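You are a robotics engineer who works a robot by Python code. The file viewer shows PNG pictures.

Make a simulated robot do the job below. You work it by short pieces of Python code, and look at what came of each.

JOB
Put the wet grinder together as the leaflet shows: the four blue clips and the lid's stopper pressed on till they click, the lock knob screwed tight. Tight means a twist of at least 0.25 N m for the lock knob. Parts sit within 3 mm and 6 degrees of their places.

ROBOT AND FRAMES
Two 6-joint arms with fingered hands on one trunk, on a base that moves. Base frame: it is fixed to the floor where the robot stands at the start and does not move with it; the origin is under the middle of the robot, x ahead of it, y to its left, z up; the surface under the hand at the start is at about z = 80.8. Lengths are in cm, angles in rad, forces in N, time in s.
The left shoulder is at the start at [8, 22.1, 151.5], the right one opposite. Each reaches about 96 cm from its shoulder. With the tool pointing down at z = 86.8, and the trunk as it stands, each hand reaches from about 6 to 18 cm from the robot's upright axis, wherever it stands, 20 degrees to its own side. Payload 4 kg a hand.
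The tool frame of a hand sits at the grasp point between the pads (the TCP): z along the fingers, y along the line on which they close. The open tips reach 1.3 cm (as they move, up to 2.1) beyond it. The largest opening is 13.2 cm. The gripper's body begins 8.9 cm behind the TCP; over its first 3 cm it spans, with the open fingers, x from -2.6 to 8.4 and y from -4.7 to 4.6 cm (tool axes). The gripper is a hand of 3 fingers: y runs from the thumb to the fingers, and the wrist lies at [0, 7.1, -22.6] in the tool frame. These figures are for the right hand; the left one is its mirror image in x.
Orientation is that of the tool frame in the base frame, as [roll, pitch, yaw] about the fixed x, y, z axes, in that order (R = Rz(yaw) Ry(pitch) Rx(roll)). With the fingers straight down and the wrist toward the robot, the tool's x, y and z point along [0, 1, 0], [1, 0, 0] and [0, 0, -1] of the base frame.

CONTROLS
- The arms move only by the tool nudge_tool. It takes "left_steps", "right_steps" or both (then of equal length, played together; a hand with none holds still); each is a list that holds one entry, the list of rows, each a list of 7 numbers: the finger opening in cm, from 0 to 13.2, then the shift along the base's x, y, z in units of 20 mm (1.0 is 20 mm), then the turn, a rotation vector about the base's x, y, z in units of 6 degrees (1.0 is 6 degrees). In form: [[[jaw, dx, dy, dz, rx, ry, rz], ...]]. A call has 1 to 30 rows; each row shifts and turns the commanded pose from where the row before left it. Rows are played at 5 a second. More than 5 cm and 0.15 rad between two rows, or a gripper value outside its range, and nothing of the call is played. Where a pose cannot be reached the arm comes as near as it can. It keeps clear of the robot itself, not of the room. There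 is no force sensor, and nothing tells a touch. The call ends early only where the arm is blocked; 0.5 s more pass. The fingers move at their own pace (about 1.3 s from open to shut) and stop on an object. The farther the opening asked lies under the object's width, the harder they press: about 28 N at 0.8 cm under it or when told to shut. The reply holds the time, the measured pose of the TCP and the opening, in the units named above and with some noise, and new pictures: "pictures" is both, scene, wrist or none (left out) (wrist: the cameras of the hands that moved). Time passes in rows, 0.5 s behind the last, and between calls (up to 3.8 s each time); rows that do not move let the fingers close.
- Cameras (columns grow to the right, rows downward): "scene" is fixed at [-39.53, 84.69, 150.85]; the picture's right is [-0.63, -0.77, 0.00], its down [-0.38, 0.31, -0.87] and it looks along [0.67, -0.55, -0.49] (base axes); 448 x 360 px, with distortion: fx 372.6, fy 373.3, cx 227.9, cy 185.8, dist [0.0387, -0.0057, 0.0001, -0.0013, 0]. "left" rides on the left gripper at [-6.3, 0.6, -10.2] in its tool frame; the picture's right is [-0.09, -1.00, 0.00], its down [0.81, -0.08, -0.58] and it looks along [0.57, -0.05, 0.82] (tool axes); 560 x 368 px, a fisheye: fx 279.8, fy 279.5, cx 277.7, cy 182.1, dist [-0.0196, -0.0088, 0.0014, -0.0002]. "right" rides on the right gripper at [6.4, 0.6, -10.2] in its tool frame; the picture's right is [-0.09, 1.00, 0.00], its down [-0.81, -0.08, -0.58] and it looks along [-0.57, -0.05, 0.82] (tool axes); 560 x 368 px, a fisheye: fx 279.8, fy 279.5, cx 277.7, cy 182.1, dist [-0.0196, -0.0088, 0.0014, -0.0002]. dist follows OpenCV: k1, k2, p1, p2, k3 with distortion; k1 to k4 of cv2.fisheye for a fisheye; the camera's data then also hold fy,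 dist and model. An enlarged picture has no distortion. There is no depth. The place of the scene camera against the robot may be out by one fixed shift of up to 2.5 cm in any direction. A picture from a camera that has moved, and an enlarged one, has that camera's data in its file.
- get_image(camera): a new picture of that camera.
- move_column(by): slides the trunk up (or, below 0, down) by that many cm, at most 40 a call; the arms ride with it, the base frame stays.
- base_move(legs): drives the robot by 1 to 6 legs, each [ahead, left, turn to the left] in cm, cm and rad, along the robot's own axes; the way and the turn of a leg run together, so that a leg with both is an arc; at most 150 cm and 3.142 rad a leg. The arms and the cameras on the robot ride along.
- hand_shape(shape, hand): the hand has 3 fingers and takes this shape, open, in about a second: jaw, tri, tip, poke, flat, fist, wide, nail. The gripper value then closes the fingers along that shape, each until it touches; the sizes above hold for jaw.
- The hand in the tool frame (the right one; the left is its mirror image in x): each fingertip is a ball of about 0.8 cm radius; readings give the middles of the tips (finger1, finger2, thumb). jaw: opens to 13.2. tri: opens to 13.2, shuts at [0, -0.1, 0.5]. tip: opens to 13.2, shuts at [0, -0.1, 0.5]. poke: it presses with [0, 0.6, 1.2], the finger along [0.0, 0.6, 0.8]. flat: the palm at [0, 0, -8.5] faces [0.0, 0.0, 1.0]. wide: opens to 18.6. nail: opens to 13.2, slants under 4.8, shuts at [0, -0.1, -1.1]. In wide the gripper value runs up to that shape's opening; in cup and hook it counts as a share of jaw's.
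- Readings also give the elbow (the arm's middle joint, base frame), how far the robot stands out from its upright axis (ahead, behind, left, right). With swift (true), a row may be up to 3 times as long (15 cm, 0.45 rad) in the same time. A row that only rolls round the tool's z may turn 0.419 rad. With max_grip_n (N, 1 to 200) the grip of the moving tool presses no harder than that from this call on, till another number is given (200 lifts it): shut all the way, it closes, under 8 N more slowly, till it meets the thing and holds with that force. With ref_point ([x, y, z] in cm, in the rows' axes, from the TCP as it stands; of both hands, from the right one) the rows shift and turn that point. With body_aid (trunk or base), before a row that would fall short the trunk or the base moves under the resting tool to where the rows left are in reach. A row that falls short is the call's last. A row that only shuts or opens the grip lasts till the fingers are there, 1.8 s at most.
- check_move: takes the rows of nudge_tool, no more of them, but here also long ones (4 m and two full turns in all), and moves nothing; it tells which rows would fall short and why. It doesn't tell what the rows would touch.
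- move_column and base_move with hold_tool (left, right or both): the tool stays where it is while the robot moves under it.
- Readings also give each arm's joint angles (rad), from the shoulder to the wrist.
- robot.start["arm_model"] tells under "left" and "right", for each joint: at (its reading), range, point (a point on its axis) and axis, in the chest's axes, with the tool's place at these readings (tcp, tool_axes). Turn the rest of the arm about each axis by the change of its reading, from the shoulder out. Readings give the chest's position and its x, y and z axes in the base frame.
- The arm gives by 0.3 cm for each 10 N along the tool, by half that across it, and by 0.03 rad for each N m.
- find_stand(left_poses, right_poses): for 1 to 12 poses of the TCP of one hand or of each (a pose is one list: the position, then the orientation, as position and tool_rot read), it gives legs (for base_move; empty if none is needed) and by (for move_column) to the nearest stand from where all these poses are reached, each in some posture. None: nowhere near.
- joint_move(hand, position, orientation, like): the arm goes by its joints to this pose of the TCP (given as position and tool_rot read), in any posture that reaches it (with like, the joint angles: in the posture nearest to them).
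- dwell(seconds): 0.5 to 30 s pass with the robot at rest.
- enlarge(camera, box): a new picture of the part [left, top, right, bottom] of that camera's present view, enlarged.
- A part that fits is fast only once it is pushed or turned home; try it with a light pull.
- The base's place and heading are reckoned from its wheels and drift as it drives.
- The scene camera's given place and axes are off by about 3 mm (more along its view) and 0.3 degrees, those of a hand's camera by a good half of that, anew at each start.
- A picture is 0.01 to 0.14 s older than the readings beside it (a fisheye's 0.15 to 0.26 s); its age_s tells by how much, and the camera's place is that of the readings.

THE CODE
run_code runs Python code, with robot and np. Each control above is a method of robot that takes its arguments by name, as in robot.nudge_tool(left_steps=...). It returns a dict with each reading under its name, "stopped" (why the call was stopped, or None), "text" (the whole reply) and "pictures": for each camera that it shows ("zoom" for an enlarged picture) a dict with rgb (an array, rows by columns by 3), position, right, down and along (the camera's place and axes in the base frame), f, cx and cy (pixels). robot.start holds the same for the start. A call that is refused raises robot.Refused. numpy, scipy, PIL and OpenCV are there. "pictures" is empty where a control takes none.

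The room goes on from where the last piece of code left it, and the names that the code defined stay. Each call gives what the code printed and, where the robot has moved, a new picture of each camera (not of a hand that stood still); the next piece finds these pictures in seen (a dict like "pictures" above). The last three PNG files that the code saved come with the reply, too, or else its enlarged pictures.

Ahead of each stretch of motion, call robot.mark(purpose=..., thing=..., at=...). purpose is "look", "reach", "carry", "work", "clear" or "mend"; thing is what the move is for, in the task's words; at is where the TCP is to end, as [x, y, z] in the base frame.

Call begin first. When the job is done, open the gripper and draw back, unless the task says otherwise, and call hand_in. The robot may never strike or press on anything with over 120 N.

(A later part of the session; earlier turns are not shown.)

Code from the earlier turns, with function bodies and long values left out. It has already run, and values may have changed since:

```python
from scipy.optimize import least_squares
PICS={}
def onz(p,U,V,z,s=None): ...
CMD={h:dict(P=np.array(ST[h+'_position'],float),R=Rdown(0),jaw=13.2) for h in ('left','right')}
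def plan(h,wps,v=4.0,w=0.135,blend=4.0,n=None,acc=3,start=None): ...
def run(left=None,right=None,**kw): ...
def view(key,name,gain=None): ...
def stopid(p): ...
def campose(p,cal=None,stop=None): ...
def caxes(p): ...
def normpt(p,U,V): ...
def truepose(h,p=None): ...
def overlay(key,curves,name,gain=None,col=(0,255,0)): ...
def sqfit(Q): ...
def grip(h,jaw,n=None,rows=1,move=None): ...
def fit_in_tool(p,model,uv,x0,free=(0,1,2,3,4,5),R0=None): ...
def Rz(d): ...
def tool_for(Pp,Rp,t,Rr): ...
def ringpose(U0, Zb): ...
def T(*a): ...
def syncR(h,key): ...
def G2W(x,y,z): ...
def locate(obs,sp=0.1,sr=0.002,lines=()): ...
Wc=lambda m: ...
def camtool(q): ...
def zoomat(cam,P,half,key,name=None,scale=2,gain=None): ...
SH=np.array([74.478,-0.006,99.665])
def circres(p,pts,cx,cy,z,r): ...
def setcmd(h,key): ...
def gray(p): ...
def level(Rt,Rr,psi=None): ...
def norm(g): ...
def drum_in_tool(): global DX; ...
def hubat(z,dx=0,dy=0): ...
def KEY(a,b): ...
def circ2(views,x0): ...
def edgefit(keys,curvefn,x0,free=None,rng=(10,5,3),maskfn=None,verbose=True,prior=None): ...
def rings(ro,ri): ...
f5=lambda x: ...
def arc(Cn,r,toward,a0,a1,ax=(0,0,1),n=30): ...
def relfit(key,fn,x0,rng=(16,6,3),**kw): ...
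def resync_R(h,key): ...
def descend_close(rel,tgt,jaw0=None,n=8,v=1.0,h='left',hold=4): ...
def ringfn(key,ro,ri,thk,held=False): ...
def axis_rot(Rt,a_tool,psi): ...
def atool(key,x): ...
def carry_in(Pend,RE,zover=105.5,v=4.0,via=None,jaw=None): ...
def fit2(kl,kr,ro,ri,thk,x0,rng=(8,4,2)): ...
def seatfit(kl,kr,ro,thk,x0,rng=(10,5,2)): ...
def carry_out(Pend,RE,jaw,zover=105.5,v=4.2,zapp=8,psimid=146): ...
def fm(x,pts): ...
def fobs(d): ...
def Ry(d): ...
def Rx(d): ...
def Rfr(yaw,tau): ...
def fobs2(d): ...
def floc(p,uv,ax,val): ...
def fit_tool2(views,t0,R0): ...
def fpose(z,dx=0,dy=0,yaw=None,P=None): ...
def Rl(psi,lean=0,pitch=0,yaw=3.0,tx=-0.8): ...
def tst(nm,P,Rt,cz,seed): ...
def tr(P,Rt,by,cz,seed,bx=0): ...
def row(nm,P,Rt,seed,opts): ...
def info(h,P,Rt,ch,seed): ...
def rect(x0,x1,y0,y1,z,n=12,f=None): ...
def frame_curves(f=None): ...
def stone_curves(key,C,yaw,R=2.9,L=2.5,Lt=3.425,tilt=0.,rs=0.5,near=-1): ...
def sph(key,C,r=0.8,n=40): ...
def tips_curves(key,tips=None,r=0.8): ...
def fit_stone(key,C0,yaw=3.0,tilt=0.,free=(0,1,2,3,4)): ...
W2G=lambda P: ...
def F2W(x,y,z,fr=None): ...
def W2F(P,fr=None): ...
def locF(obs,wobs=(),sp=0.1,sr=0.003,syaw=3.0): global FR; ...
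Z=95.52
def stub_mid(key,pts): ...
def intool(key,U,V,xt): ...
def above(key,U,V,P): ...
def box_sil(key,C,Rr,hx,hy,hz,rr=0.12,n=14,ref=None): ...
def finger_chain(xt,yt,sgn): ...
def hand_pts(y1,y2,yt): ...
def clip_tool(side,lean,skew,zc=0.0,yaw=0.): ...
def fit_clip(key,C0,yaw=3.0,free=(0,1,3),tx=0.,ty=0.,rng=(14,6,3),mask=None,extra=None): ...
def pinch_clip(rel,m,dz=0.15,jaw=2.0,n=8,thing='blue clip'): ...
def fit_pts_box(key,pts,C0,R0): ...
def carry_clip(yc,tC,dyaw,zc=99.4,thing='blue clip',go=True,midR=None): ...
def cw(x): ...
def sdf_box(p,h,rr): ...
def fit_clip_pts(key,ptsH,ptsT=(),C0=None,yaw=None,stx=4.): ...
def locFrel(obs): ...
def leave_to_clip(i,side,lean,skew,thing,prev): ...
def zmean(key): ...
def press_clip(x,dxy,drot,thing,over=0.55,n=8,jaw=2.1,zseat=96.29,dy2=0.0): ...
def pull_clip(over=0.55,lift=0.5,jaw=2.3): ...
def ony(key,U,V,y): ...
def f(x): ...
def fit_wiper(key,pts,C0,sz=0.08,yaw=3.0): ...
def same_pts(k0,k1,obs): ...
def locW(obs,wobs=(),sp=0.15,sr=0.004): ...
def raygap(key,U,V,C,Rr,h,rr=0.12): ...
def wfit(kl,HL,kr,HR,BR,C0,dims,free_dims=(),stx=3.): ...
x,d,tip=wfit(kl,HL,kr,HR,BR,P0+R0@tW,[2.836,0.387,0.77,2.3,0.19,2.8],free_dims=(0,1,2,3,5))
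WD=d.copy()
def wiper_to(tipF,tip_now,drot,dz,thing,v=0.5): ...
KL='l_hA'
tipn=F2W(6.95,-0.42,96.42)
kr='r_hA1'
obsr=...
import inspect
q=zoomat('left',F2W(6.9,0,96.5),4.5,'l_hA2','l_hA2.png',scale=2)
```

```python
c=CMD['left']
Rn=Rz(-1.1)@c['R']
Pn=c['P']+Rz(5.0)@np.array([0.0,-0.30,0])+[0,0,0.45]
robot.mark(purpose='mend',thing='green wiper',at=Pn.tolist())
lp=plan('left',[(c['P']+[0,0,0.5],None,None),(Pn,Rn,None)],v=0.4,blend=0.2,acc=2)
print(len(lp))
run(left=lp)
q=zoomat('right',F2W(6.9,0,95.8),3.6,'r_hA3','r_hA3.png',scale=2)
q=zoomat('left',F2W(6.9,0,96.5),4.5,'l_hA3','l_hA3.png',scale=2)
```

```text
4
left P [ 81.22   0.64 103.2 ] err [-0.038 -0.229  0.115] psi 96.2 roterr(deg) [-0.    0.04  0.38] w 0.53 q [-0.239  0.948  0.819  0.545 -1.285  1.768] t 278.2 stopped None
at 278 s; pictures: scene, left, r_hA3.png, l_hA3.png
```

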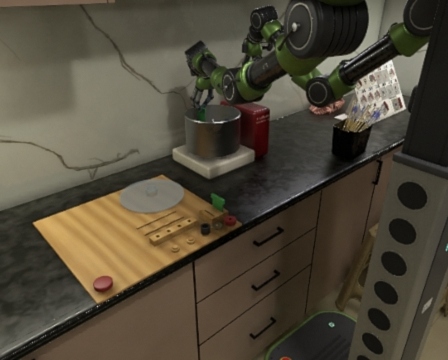

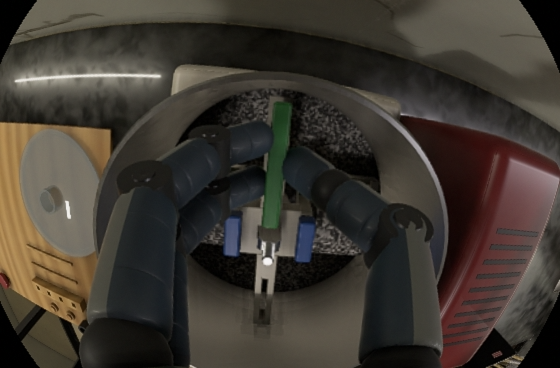

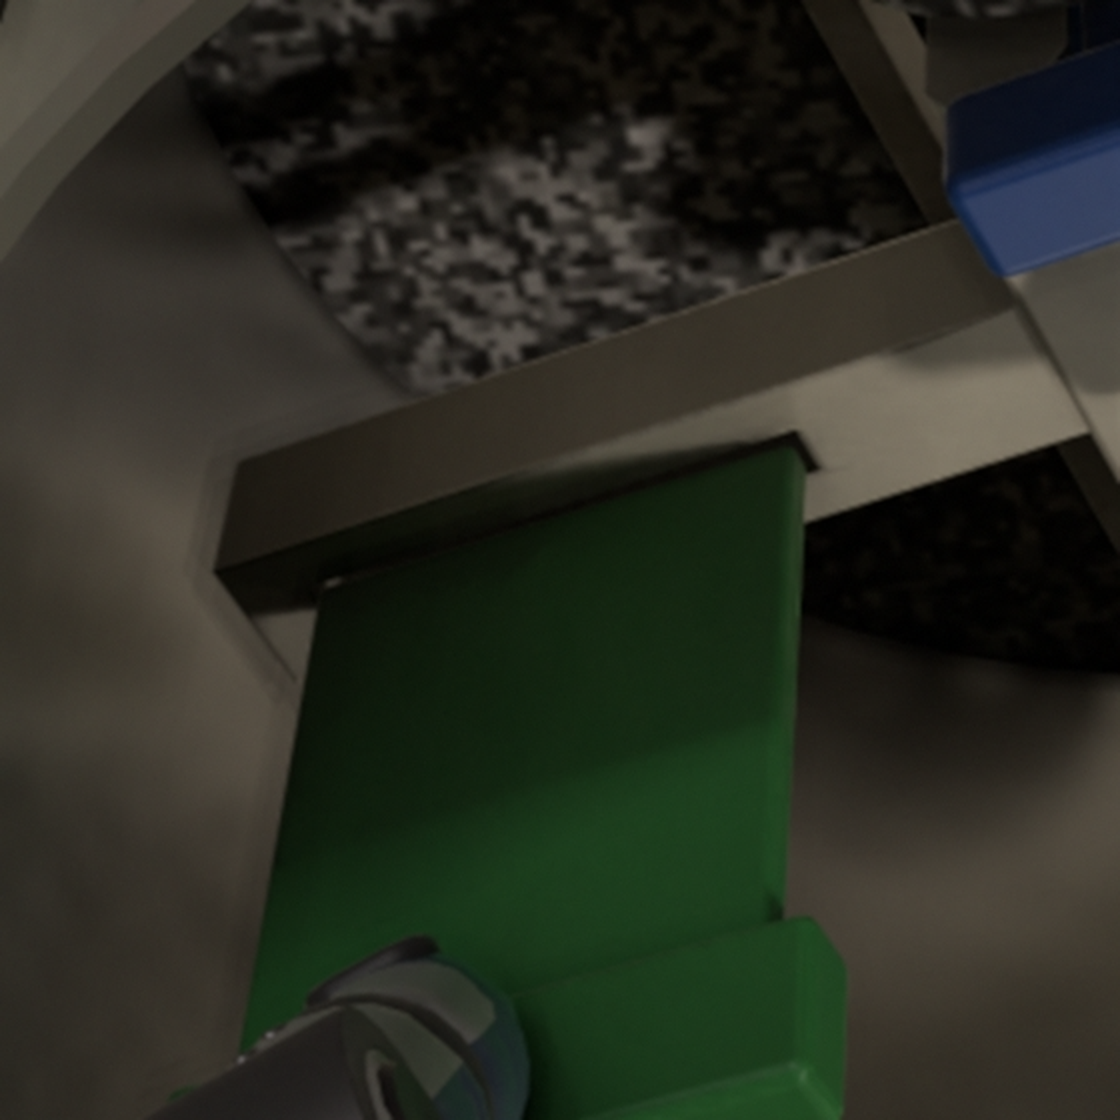

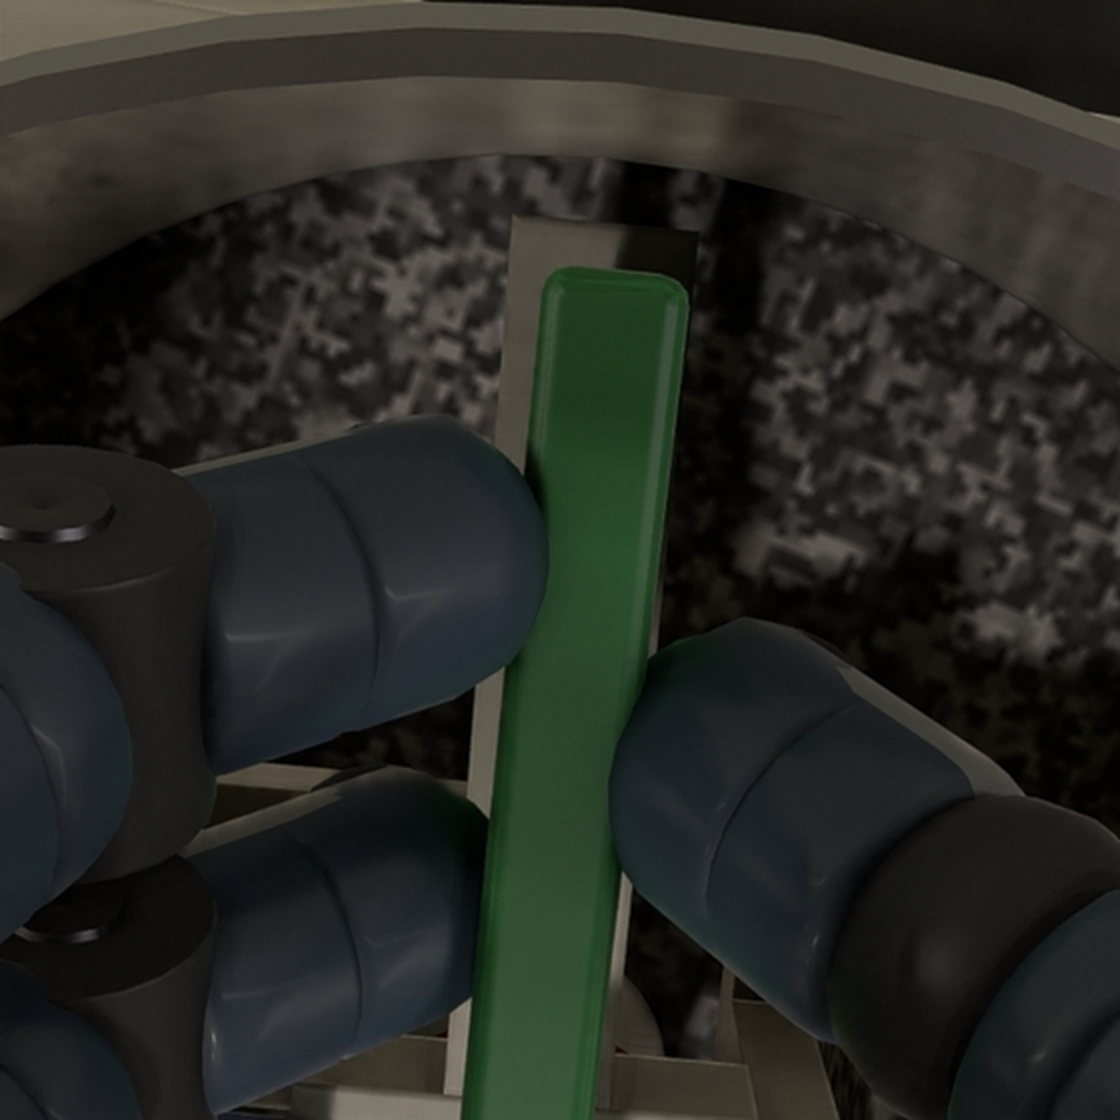

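```python
q=zoomat('right',F2W(9.2,0,95.6),1.6,'r_hA3o','r_hA3o.png',scale=2,gain=3.0)
q=zoomat('right',F2W(4.6,0,95.6),1.6,'r_hA3i','r_hA3i.png',scale=2,gain=1.8)
```

```text
at 278 s; pictures: r_hA3o.png, r_hA3i.png
```

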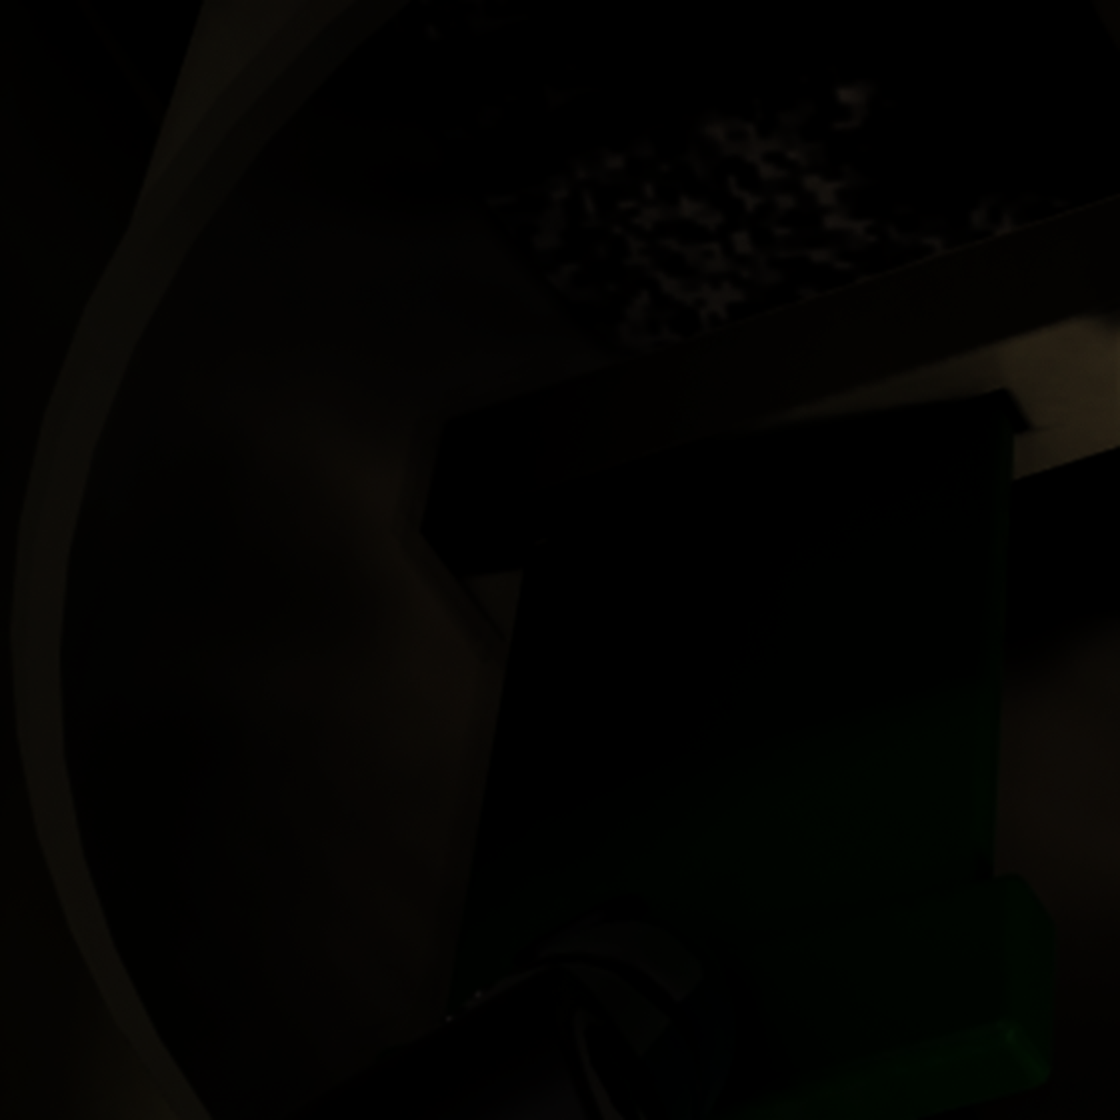

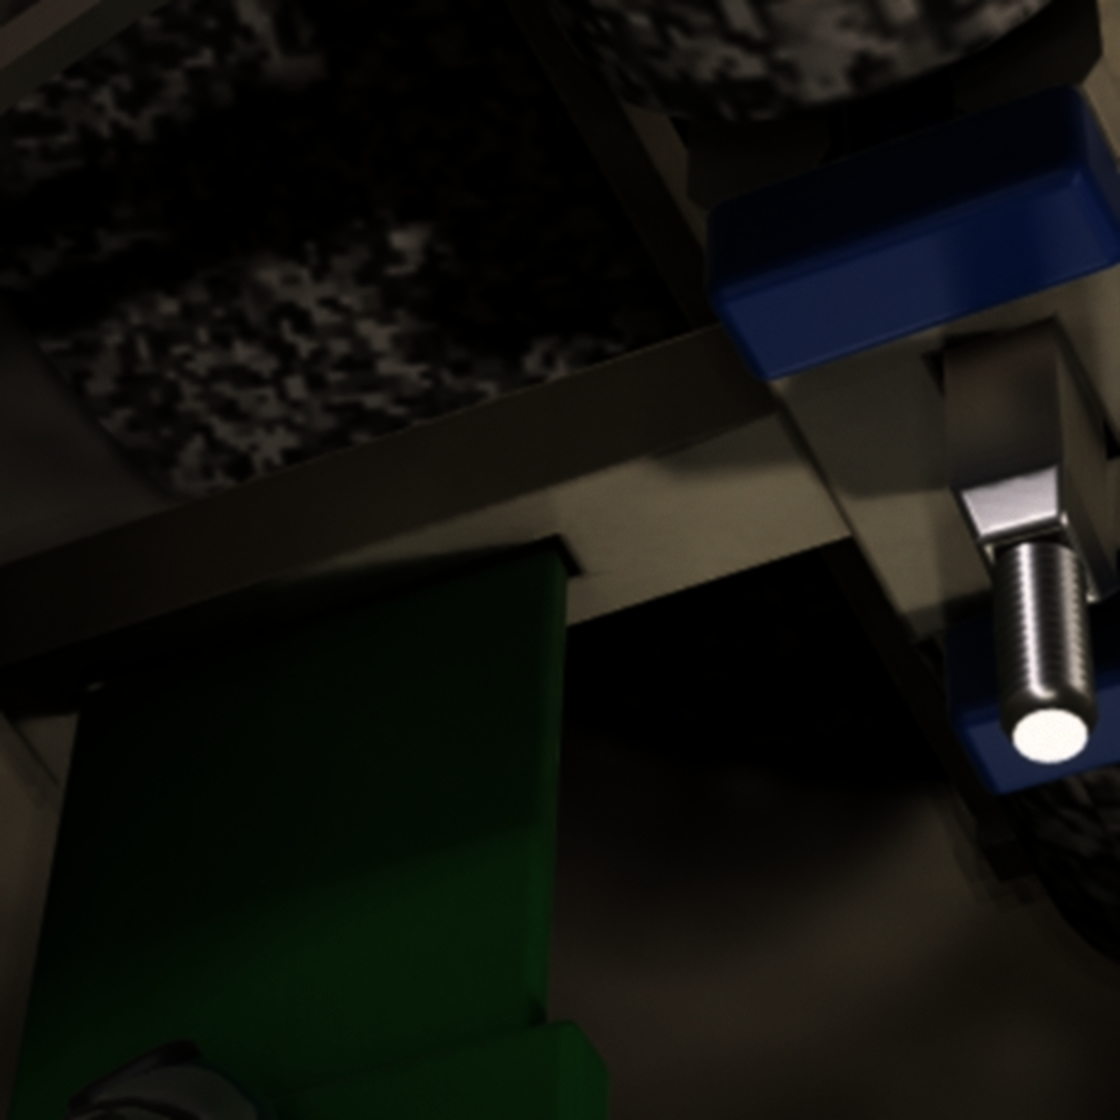

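```python
from PIL import Image
def crop(key,box,name,g=0.5,k=4):
    p=PICS[key]; s=p['s']; a=p['rgb'][box[1]//s:box[3]//s,box[0]//s:box[2]//s]
    a=(255*(a/255.)**g).astype(np.uint8)
    Image.fromarray(a).resize((a.shape[1]*k,a.shape[0]*k),Image.BICUBIC).save(name)
crop('r_hA3',(200,380,900,720),'c1.png',0.45,4)
crop('r_hA2',(200,380,900,720),'c2.png',0.45,4)
```

```text
at 278 s; pictures: c1.png, c2.png
```

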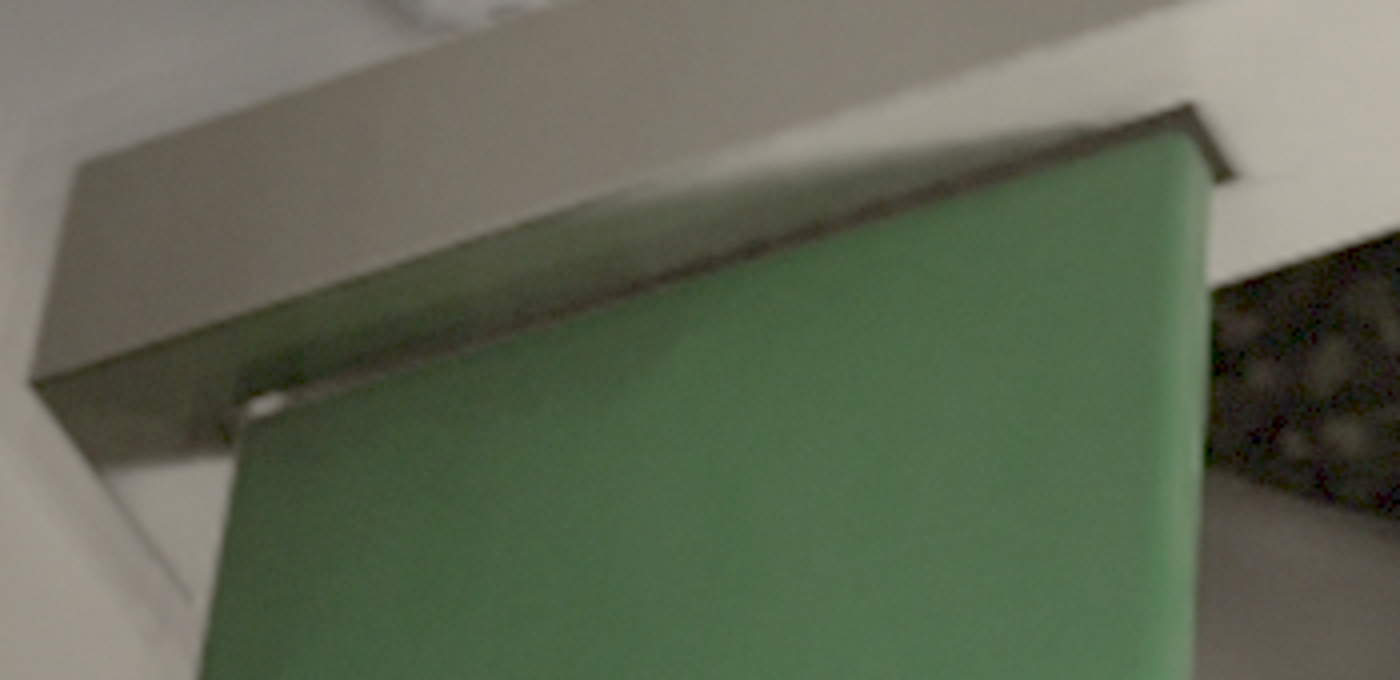

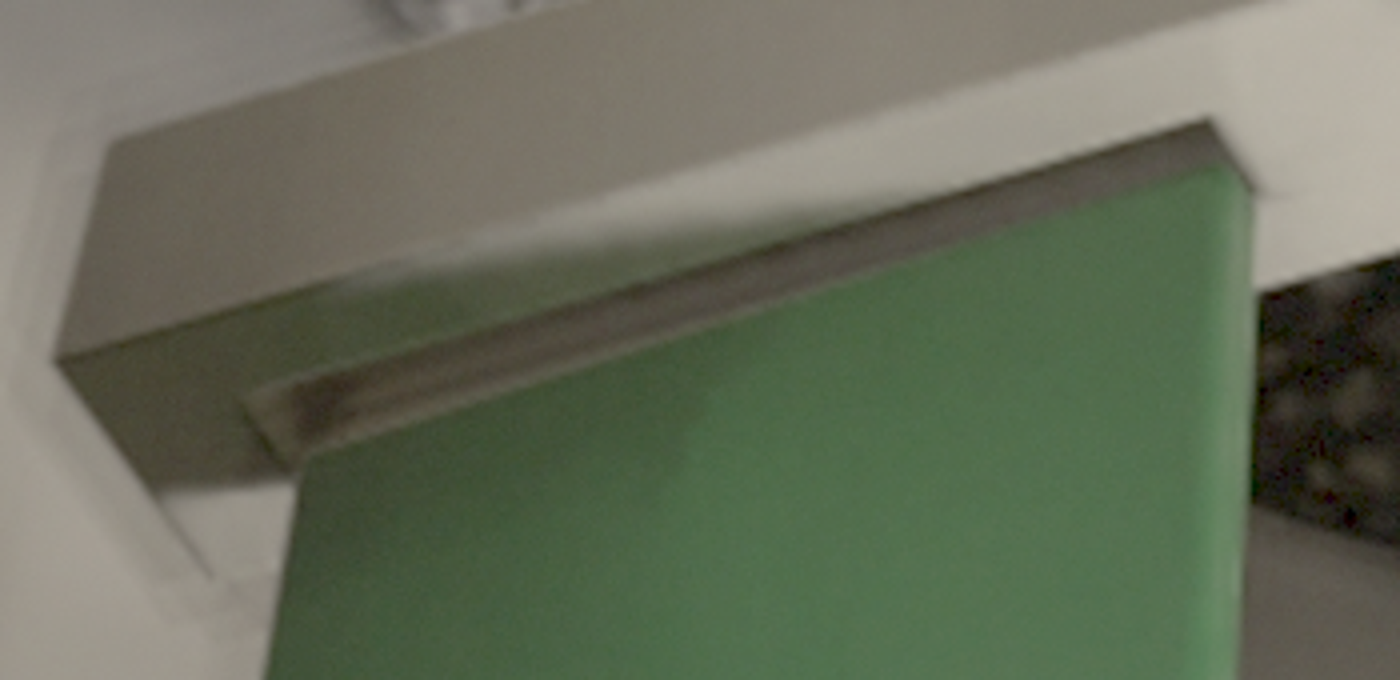

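```python
c=CMD['left']
d=Rz(5.0)@np.array([-0.04,0.08,0])
robot.mark(purpose='carry',thing='green wiper',at=(c['P']+d+[0,0,-5.8]).tolist())
lp=plan('left',[(c['P']+d+[0,0,-0.1],None,None),(c['P']+d+[0,0,-0.9],None,None)],v=0.35,blend=0.1,acc=2)
print(len(lp))
run(left=lp)
q=zoomat('right',F2W(6.9,0,95.8),3.6,'r_hA4',None,scale=2)
crop('r_hA4',(200,380,900,720),'c1.png',0.45,4)
q=zoomat('left',F2W(6.9,0,96.5),4.5,'l_hA4','l_hA4.png',scale=2)
```

```text
4
left P [ 81.4    0.9  102.61] err [ 0.189 -0.045  0.425] psi 96.0 roterr(deg) [-0.12 -0.43  0.15] w 0.57 q [-0.237  0.944  0.808  0.548 -1.269  1.756] t 279.2 stopped None
at 279 s; pictures: scene, left, c1.png, l_hA4.png
```

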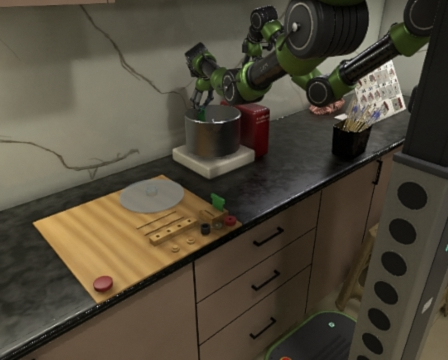

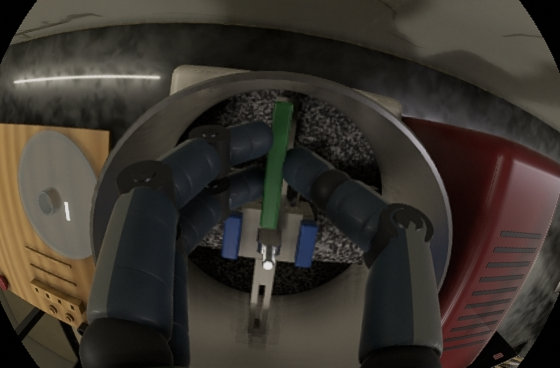

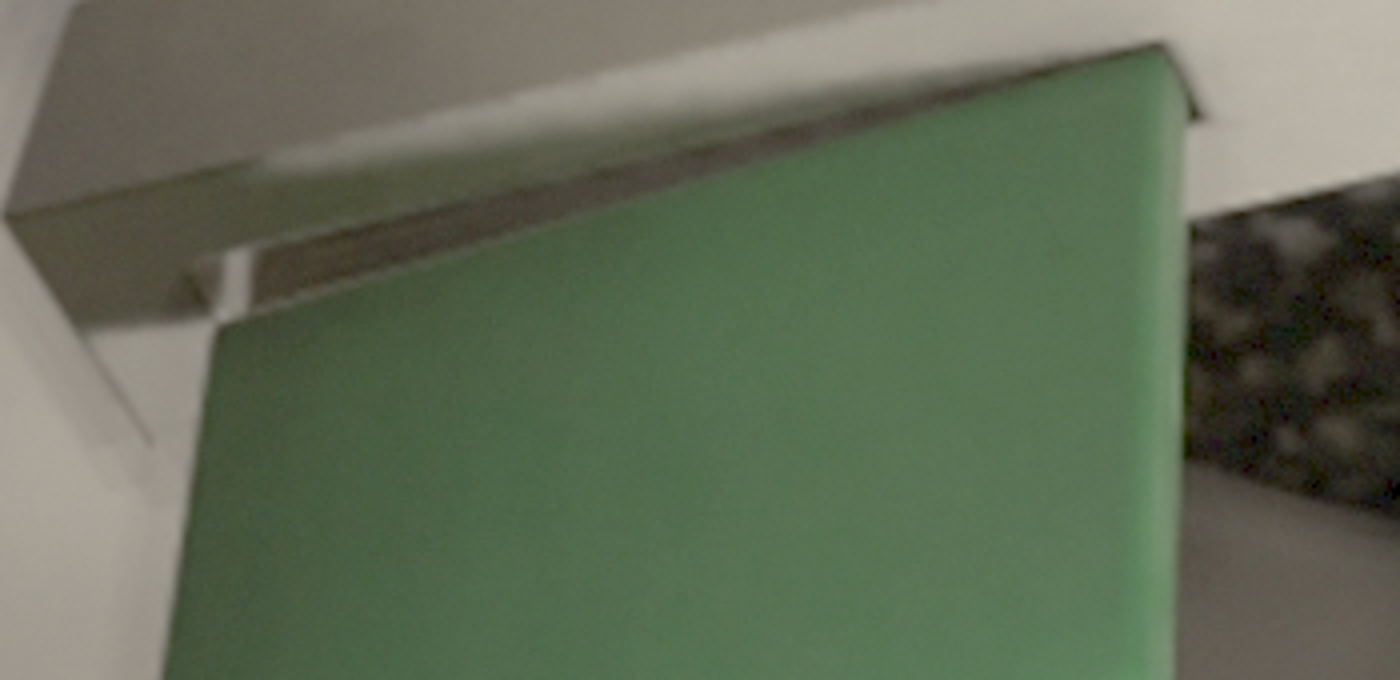

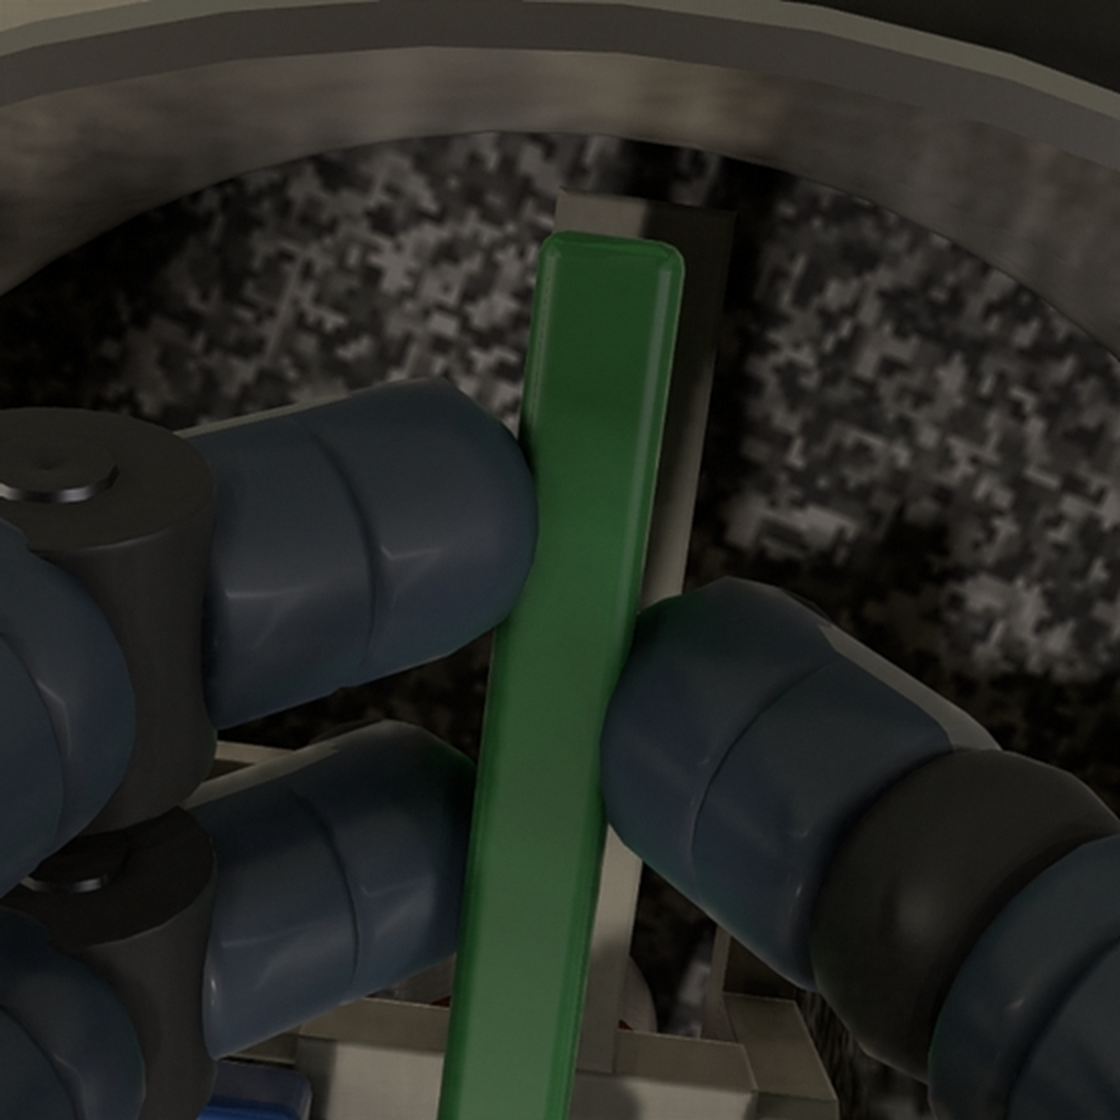

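```python
q=zoomat('right',F2W(6.9,0,95.8),3.6,'r_hA4',None,scale=2)
view('r_hA4','a.png',gain=0.55) if 'gain' in inspect.signature(view).parameters else None
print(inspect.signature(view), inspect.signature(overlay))
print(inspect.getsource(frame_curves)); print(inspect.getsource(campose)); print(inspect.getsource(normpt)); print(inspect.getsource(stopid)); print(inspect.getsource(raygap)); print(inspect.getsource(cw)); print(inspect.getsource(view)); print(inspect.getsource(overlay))
q=zoomat('right',F2W(0,0,95.8),7.5,'r_hA4w','r_hA4w.png',scale=2,gain=0.6)
q=zoomat('left',F2W(-2,0,96),8,'l_hA4w','l_hA4w.png',scale=2,gain=0.6)
```

```text
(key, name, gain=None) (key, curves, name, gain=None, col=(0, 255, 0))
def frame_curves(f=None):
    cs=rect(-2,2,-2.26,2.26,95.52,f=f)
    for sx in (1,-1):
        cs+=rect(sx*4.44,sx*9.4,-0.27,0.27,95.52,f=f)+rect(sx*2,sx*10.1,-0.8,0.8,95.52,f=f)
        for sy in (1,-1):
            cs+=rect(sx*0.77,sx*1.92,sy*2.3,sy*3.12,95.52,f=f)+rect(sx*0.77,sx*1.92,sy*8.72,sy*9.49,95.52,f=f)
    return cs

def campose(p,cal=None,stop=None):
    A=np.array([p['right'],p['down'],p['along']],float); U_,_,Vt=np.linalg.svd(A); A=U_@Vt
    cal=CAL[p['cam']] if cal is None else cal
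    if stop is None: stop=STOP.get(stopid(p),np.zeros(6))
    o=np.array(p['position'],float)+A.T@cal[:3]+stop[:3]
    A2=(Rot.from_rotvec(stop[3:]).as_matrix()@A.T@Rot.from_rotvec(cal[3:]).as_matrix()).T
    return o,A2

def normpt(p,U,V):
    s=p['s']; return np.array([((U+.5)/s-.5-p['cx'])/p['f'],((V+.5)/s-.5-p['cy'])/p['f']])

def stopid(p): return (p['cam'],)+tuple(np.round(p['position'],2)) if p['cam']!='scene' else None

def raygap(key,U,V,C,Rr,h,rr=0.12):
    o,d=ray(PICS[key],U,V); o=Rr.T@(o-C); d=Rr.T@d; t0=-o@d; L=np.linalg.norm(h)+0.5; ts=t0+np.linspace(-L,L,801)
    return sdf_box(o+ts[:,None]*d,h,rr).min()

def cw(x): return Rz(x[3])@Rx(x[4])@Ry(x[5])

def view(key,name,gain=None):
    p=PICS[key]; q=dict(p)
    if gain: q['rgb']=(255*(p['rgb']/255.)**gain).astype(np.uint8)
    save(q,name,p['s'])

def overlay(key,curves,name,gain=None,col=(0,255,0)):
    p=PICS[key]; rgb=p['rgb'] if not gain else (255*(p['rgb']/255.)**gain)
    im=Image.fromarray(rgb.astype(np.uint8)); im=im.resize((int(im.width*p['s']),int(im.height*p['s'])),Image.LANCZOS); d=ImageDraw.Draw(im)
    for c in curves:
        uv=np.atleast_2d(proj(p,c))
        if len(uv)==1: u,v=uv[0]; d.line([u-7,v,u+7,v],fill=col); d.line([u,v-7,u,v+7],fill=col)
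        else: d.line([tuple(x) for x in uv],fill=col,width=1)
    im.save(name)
at 279 s; pictures: a.png, r_hA4w.png, l_hA4w.png
```

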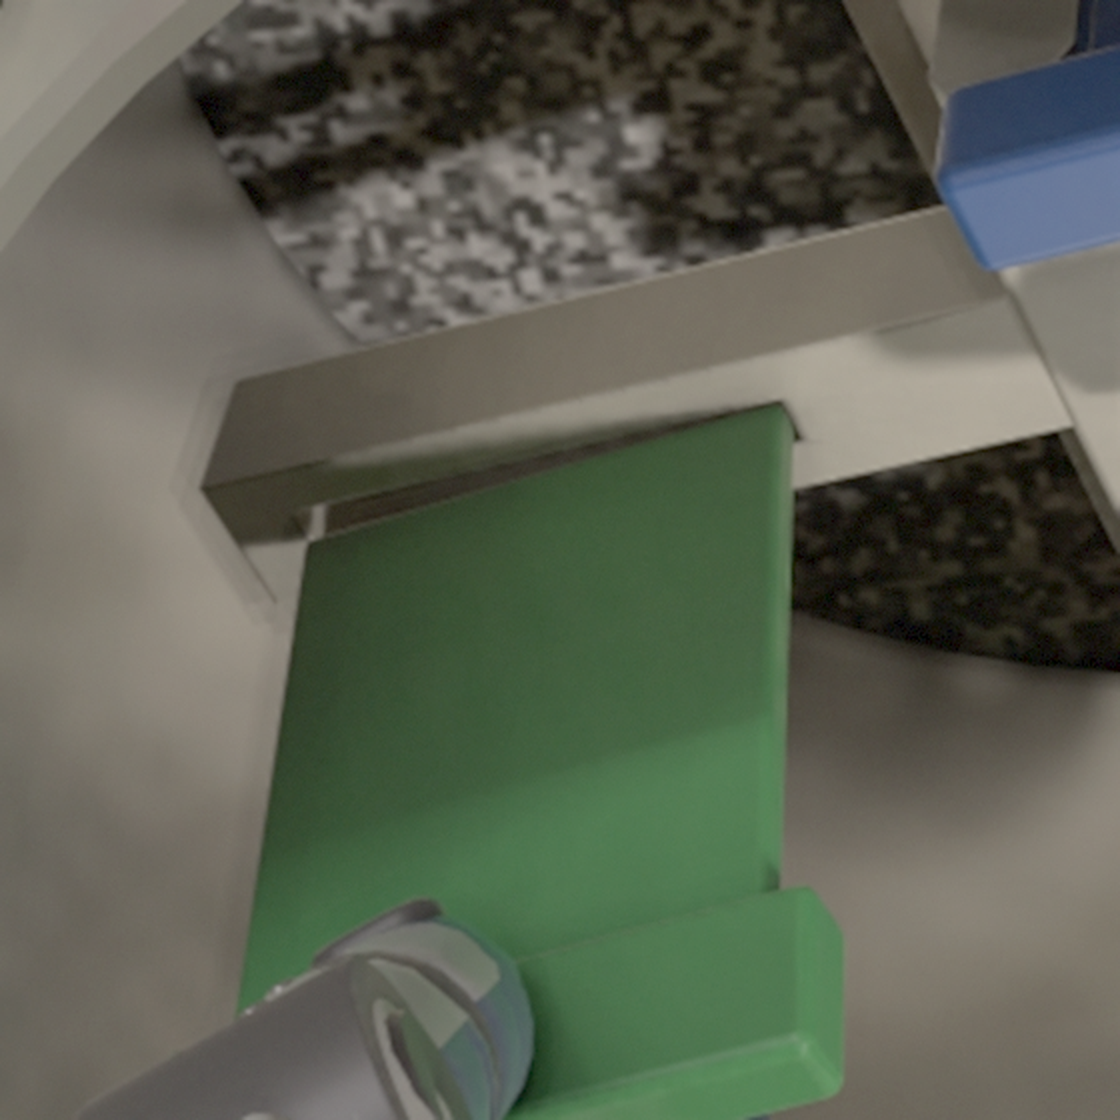

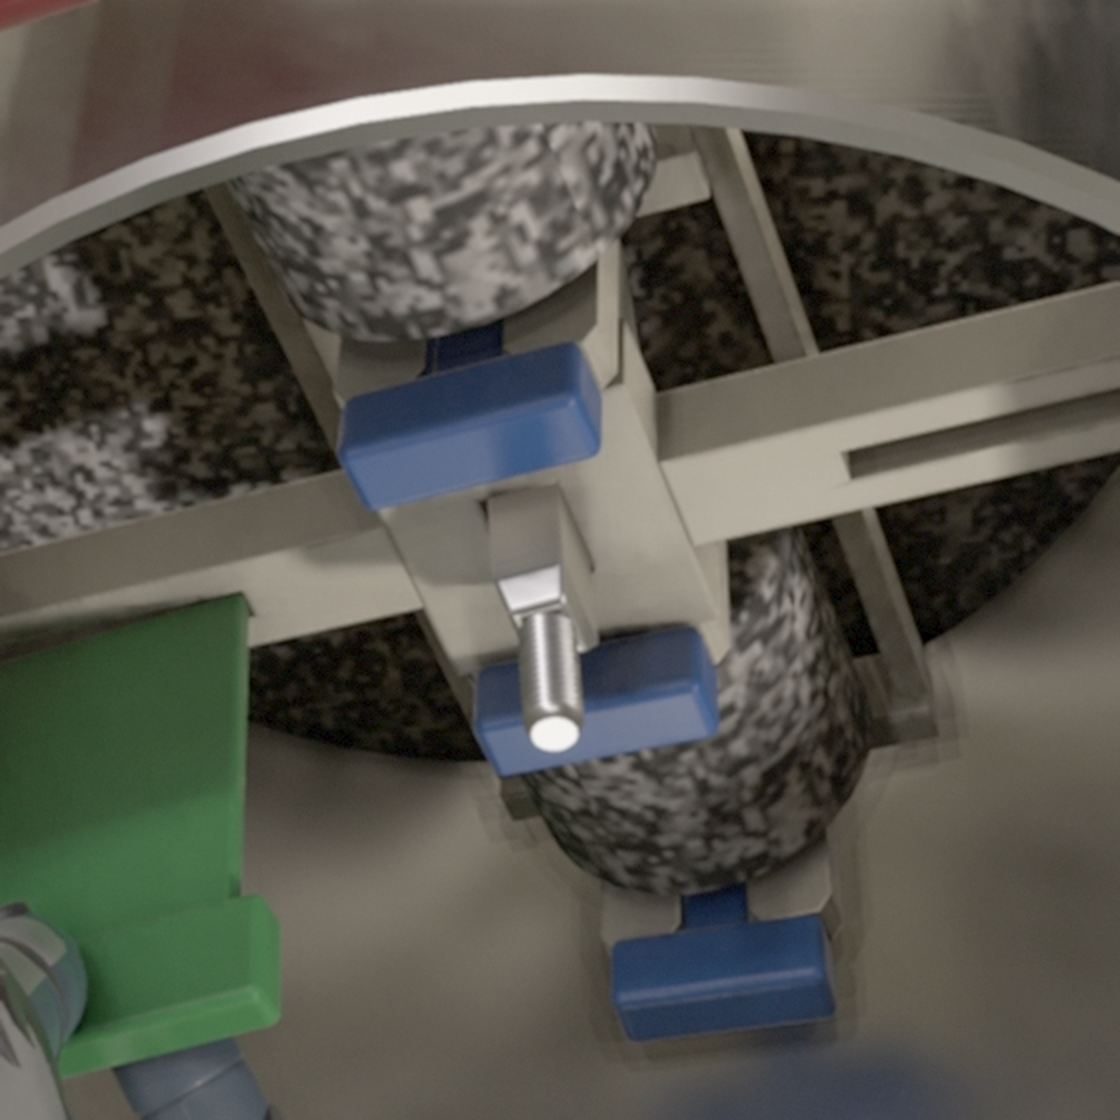

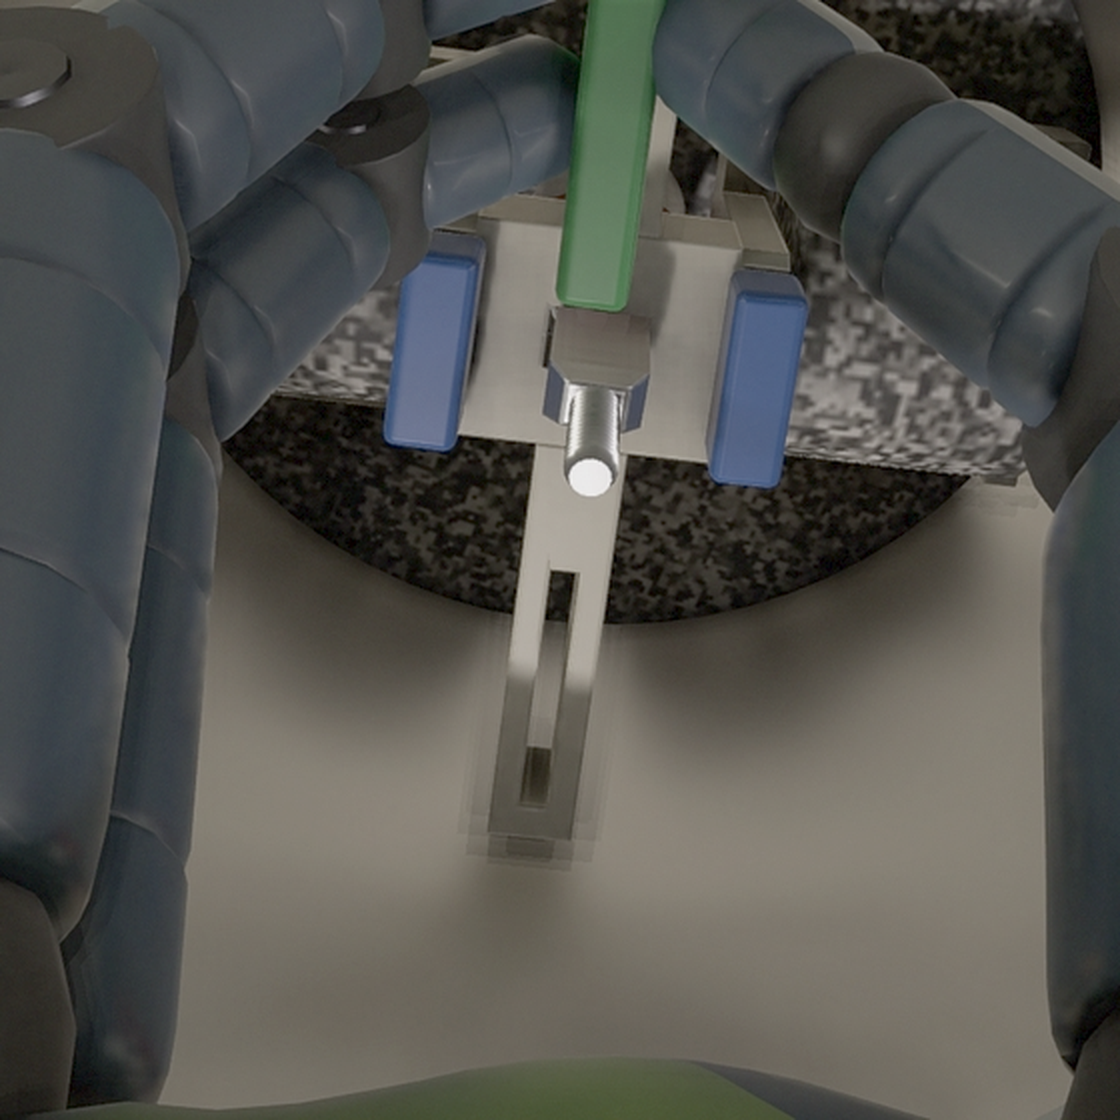

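```python
def jointfit(fobs,wobs,head,blade,C0,dims=None,free=(),verbose=True,sp=0.12,sr=0.004):
    dims=np.array(WD if dims is None else dims,float)
    cams=['left','right']
    def cam(k,x):
        p=PICS[k]; i=cams.index(p['cam']); return p,campose(p,None,x[6*i:6*i+6])
    def Fm(x): return SH*[1,1,0]+[x[12],x[13],95.52+x[14]], Rz(x[15])@Rx(x[16])@Ry(x[17])
    def un(x):
        d=dims.copy(); d[list(free)]=x[24:]; return d
    def gap(k,U,V,x,C,Rr,h,rr):
        p,(o,A)=cam(k,x); d=A.T@np.r_[normpt(p,U,V),1]; d/=np.linalg.norm(d)
        o=Rr.T@(o-C); d=Rr.T@d; t0=-o@d; L=np.linalg.norm(h)+0.5; ts=t0+np.linspace(-L,L,1601)
        return sdf_box(o+ts[:,None]*d,h,rr).min()
    def f(x):
        o0,Rf=Fm(x); r=[]
        for k,P,U,V in [(k,o0+Rf@np.array(g,float),U,V) for k,g,U,V in fobs]+list(wobs):
            p,(o,A)=cam(k,x); c=A@(np.array(P)-o); r+=list((c[:2]/c[2]-normpt(p,U,V))*c[2]/0.02)
        d=un(x); C=x[18:21]; Rr=Rz(x[21])@Rx(x[22])@Ry(x[23])
        r+=[gap(k,U,V,x,C,Rr,d[:3],0.1)/0.015 for k,U,V in head]
        r+=[gap(k,U,V,x,C-Rr@[0,0,d[2]+d[5]-0.2],Rr,d[3:]+[0,0,0.2],0.08)/0.015 for k,U,V in blade]
        return np.r_[r,x[:6]/[sp,sp,sp,sr,sr,sr],x[6:12]/[sp,sp,sp,sr,sr,sr],x[12:15]/0.15,x[16:18]/3,x[22:24]/3]
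    x0=np.r_[np.zeros(12),0,0,0,4,0,0,C0,5,0,0,dims[list(free)]]
    s=least_squares(f,x0,x_scale=[.1,.1,.1,.003,.003,.003]*2+[.1,.1,.1,1,1,1]*2+[.1]*len(free)); x=s.x; d=un(x)
    sd=np.sqrt(np.diag(np.linalg.pinv(s.jac.T@s.jac)))
    o0,Rf=Fm(x); C=x[18:21]; Rr=Rz(x[21])@Rx(x[22])@Ry(x[23]); n=2*(len(fobs)+len(wobs))
    if verbose:
        print('res pts',(s.fun[:n]*0.02).round(2)); print('res sil',(s.fun[n:n+len(head)+len(blade)]*0.015).round(2))
        print('cams',x[:3].round(2),np.degrees(x[3:6]).round(2),x[6:9].round(2),np.degrees(x[9:12]).round(2))
        print('frame',x[12:18].round(2),'sd',sd[12:18].round(2)); print('wiper',x[18:24].round(2),'sd',sd[18:].round(2),'dims',d.round(3))
        for sx in (-1,1):
            print('corner',sx,(Rf.T@(C+Rr@[sx*d[3],0,-d[2]-2*d[5]]-o0)).round(2))
    return x,d,(o0,Rf),(C,Rr)
for k in ['r_hA4','r_hA4w','l_hA4','l_hA4w']: print(k,PICS[k]['position'])
fobs=[('r_hA4w',(2.03,0.8,0),423,610),('r_hA4w',(-2.03,0.8,0),697,546),('r_hA4w',(-2.03,-0.8,0),661,461),('r_hA4w',(-4.44,-0.27,0),846,452),
('r_hA4',(10.1,-0.8,0),203,487),('r_hA4',(10.1,0.8,0),275,602),('r_hA4',(9.4,-0.27,0),291,512),('r_hA4',(4.44,-0.27,0),782,401),('r_hA4',(4.44,0.27,0),803,440),('r_hA4',(2.03,0.8,0),1073,428),
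('l_hA4w',(-4.44,0.27,0),550,570),('l_hA4w',(-4.44,-0.27,0),580,572),('l_hA4w',(-9.4,0.27,0),520,804),('l_hA4w',(-9.4,-0.27,0),546,806),('l_hA4w',(-10.1,0.8,0),489,832),('l_hA4w',(-10.1,-0.8,0),572,838),('l_hA4w',(-2.03,0.8,0),535,446),
('l_hA4',(10.1,0.8,0),558,192),('l_hA4',(10.1,-0.8,0),736,211)]
TP=np.array([SH[0],SH[1],99.665])
wobs=[('r_hA4w',TP,554,734),('l_hA4w',TP,590,476)]
head=[('l_hA4',U,V) for U,V in [(536,290),(523,410),(497,630),(482,740),(455,1000),(681,290),(660,470),(640,610),(600,850),(575,1080),(570,232),(650,239)]]+[('l_hA4w',590,308)]+[('r_hA4',U,V) for U,V in [(843,960),(843,1060),(800,1107),(826,906)]]
blade=[('r_hA4',U,V) for U,V in [(794,500),(786,750),(300,600),(250,950),(400,516),(700,429)]]
out=jointfit(fobs,wobs,head,blade,[81.3,0.8,102.0],free=(3,5))
```

```text
r_hA4 [ 69.24 -23.86 123.4 ]
r_hA4w [ 69.24 -23.86 123.4 ]
l_hA4 [ 84.04   1.34 114.17]
l_hA4w [ 84.04   1.34 114.17]
res pts [ 0.01 -0.03 -0.02  0.02  0.01  0.01 -0.02 -0.01 -0.02 -0.01  0.01  0.04  0.02 -0.01  0.   -0.03  0.02  0.01  0.01 -0.01  0.01  0.    0.    0.02 -0.01 -0.01
  0.03 -0.01 -0.03  0.   -0.01  0.02  0.03 -0.01 -0.   -0.04 -0.    0.02  0.01  0.01  0.01 -0.  ]
res sil [ 0.01 -0.    0.    0.01 -0.01 -0.    0.02  0.02 -0.03  0.01 -0.    0.01 -0.   -0.02 -0.01  0.01  0.02  0.    0.01  0.02 -0.03  0.   -0.  ]
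cams [-0.04  0.    0.06] [-0.18  0.02 -0.19] [ 0.04 -0.   -0.06] [0.08 0.   0.13]
frame [0.02 0.05 0.24 3.3  1.83 4.08] sd [0.02 0.02 0.03 0.17 0.65 0.19]
wiper [ 81.3    0.78 101.86   3.89  -2.44  -0.25] sd [0.02 0.03 0.04 0.23 0.89 0.52 0.01 0.07] dims [2.887 0.392 0.765 2.385 0.19  2.874]
corner -1 [ 4.49  0.02 -0.1 ]
corner 1 [9.25 0.07 0.25]
at 279 s; pictures: none, as the robot has not moved
```

```python
view('r_hA3','a.png',0.55); view('r_hA2','b.png',0.55); view('r_hA3i','c.png',0.55)
```

```text
at 279 s; pictures: a.png, b.png, c.png
```

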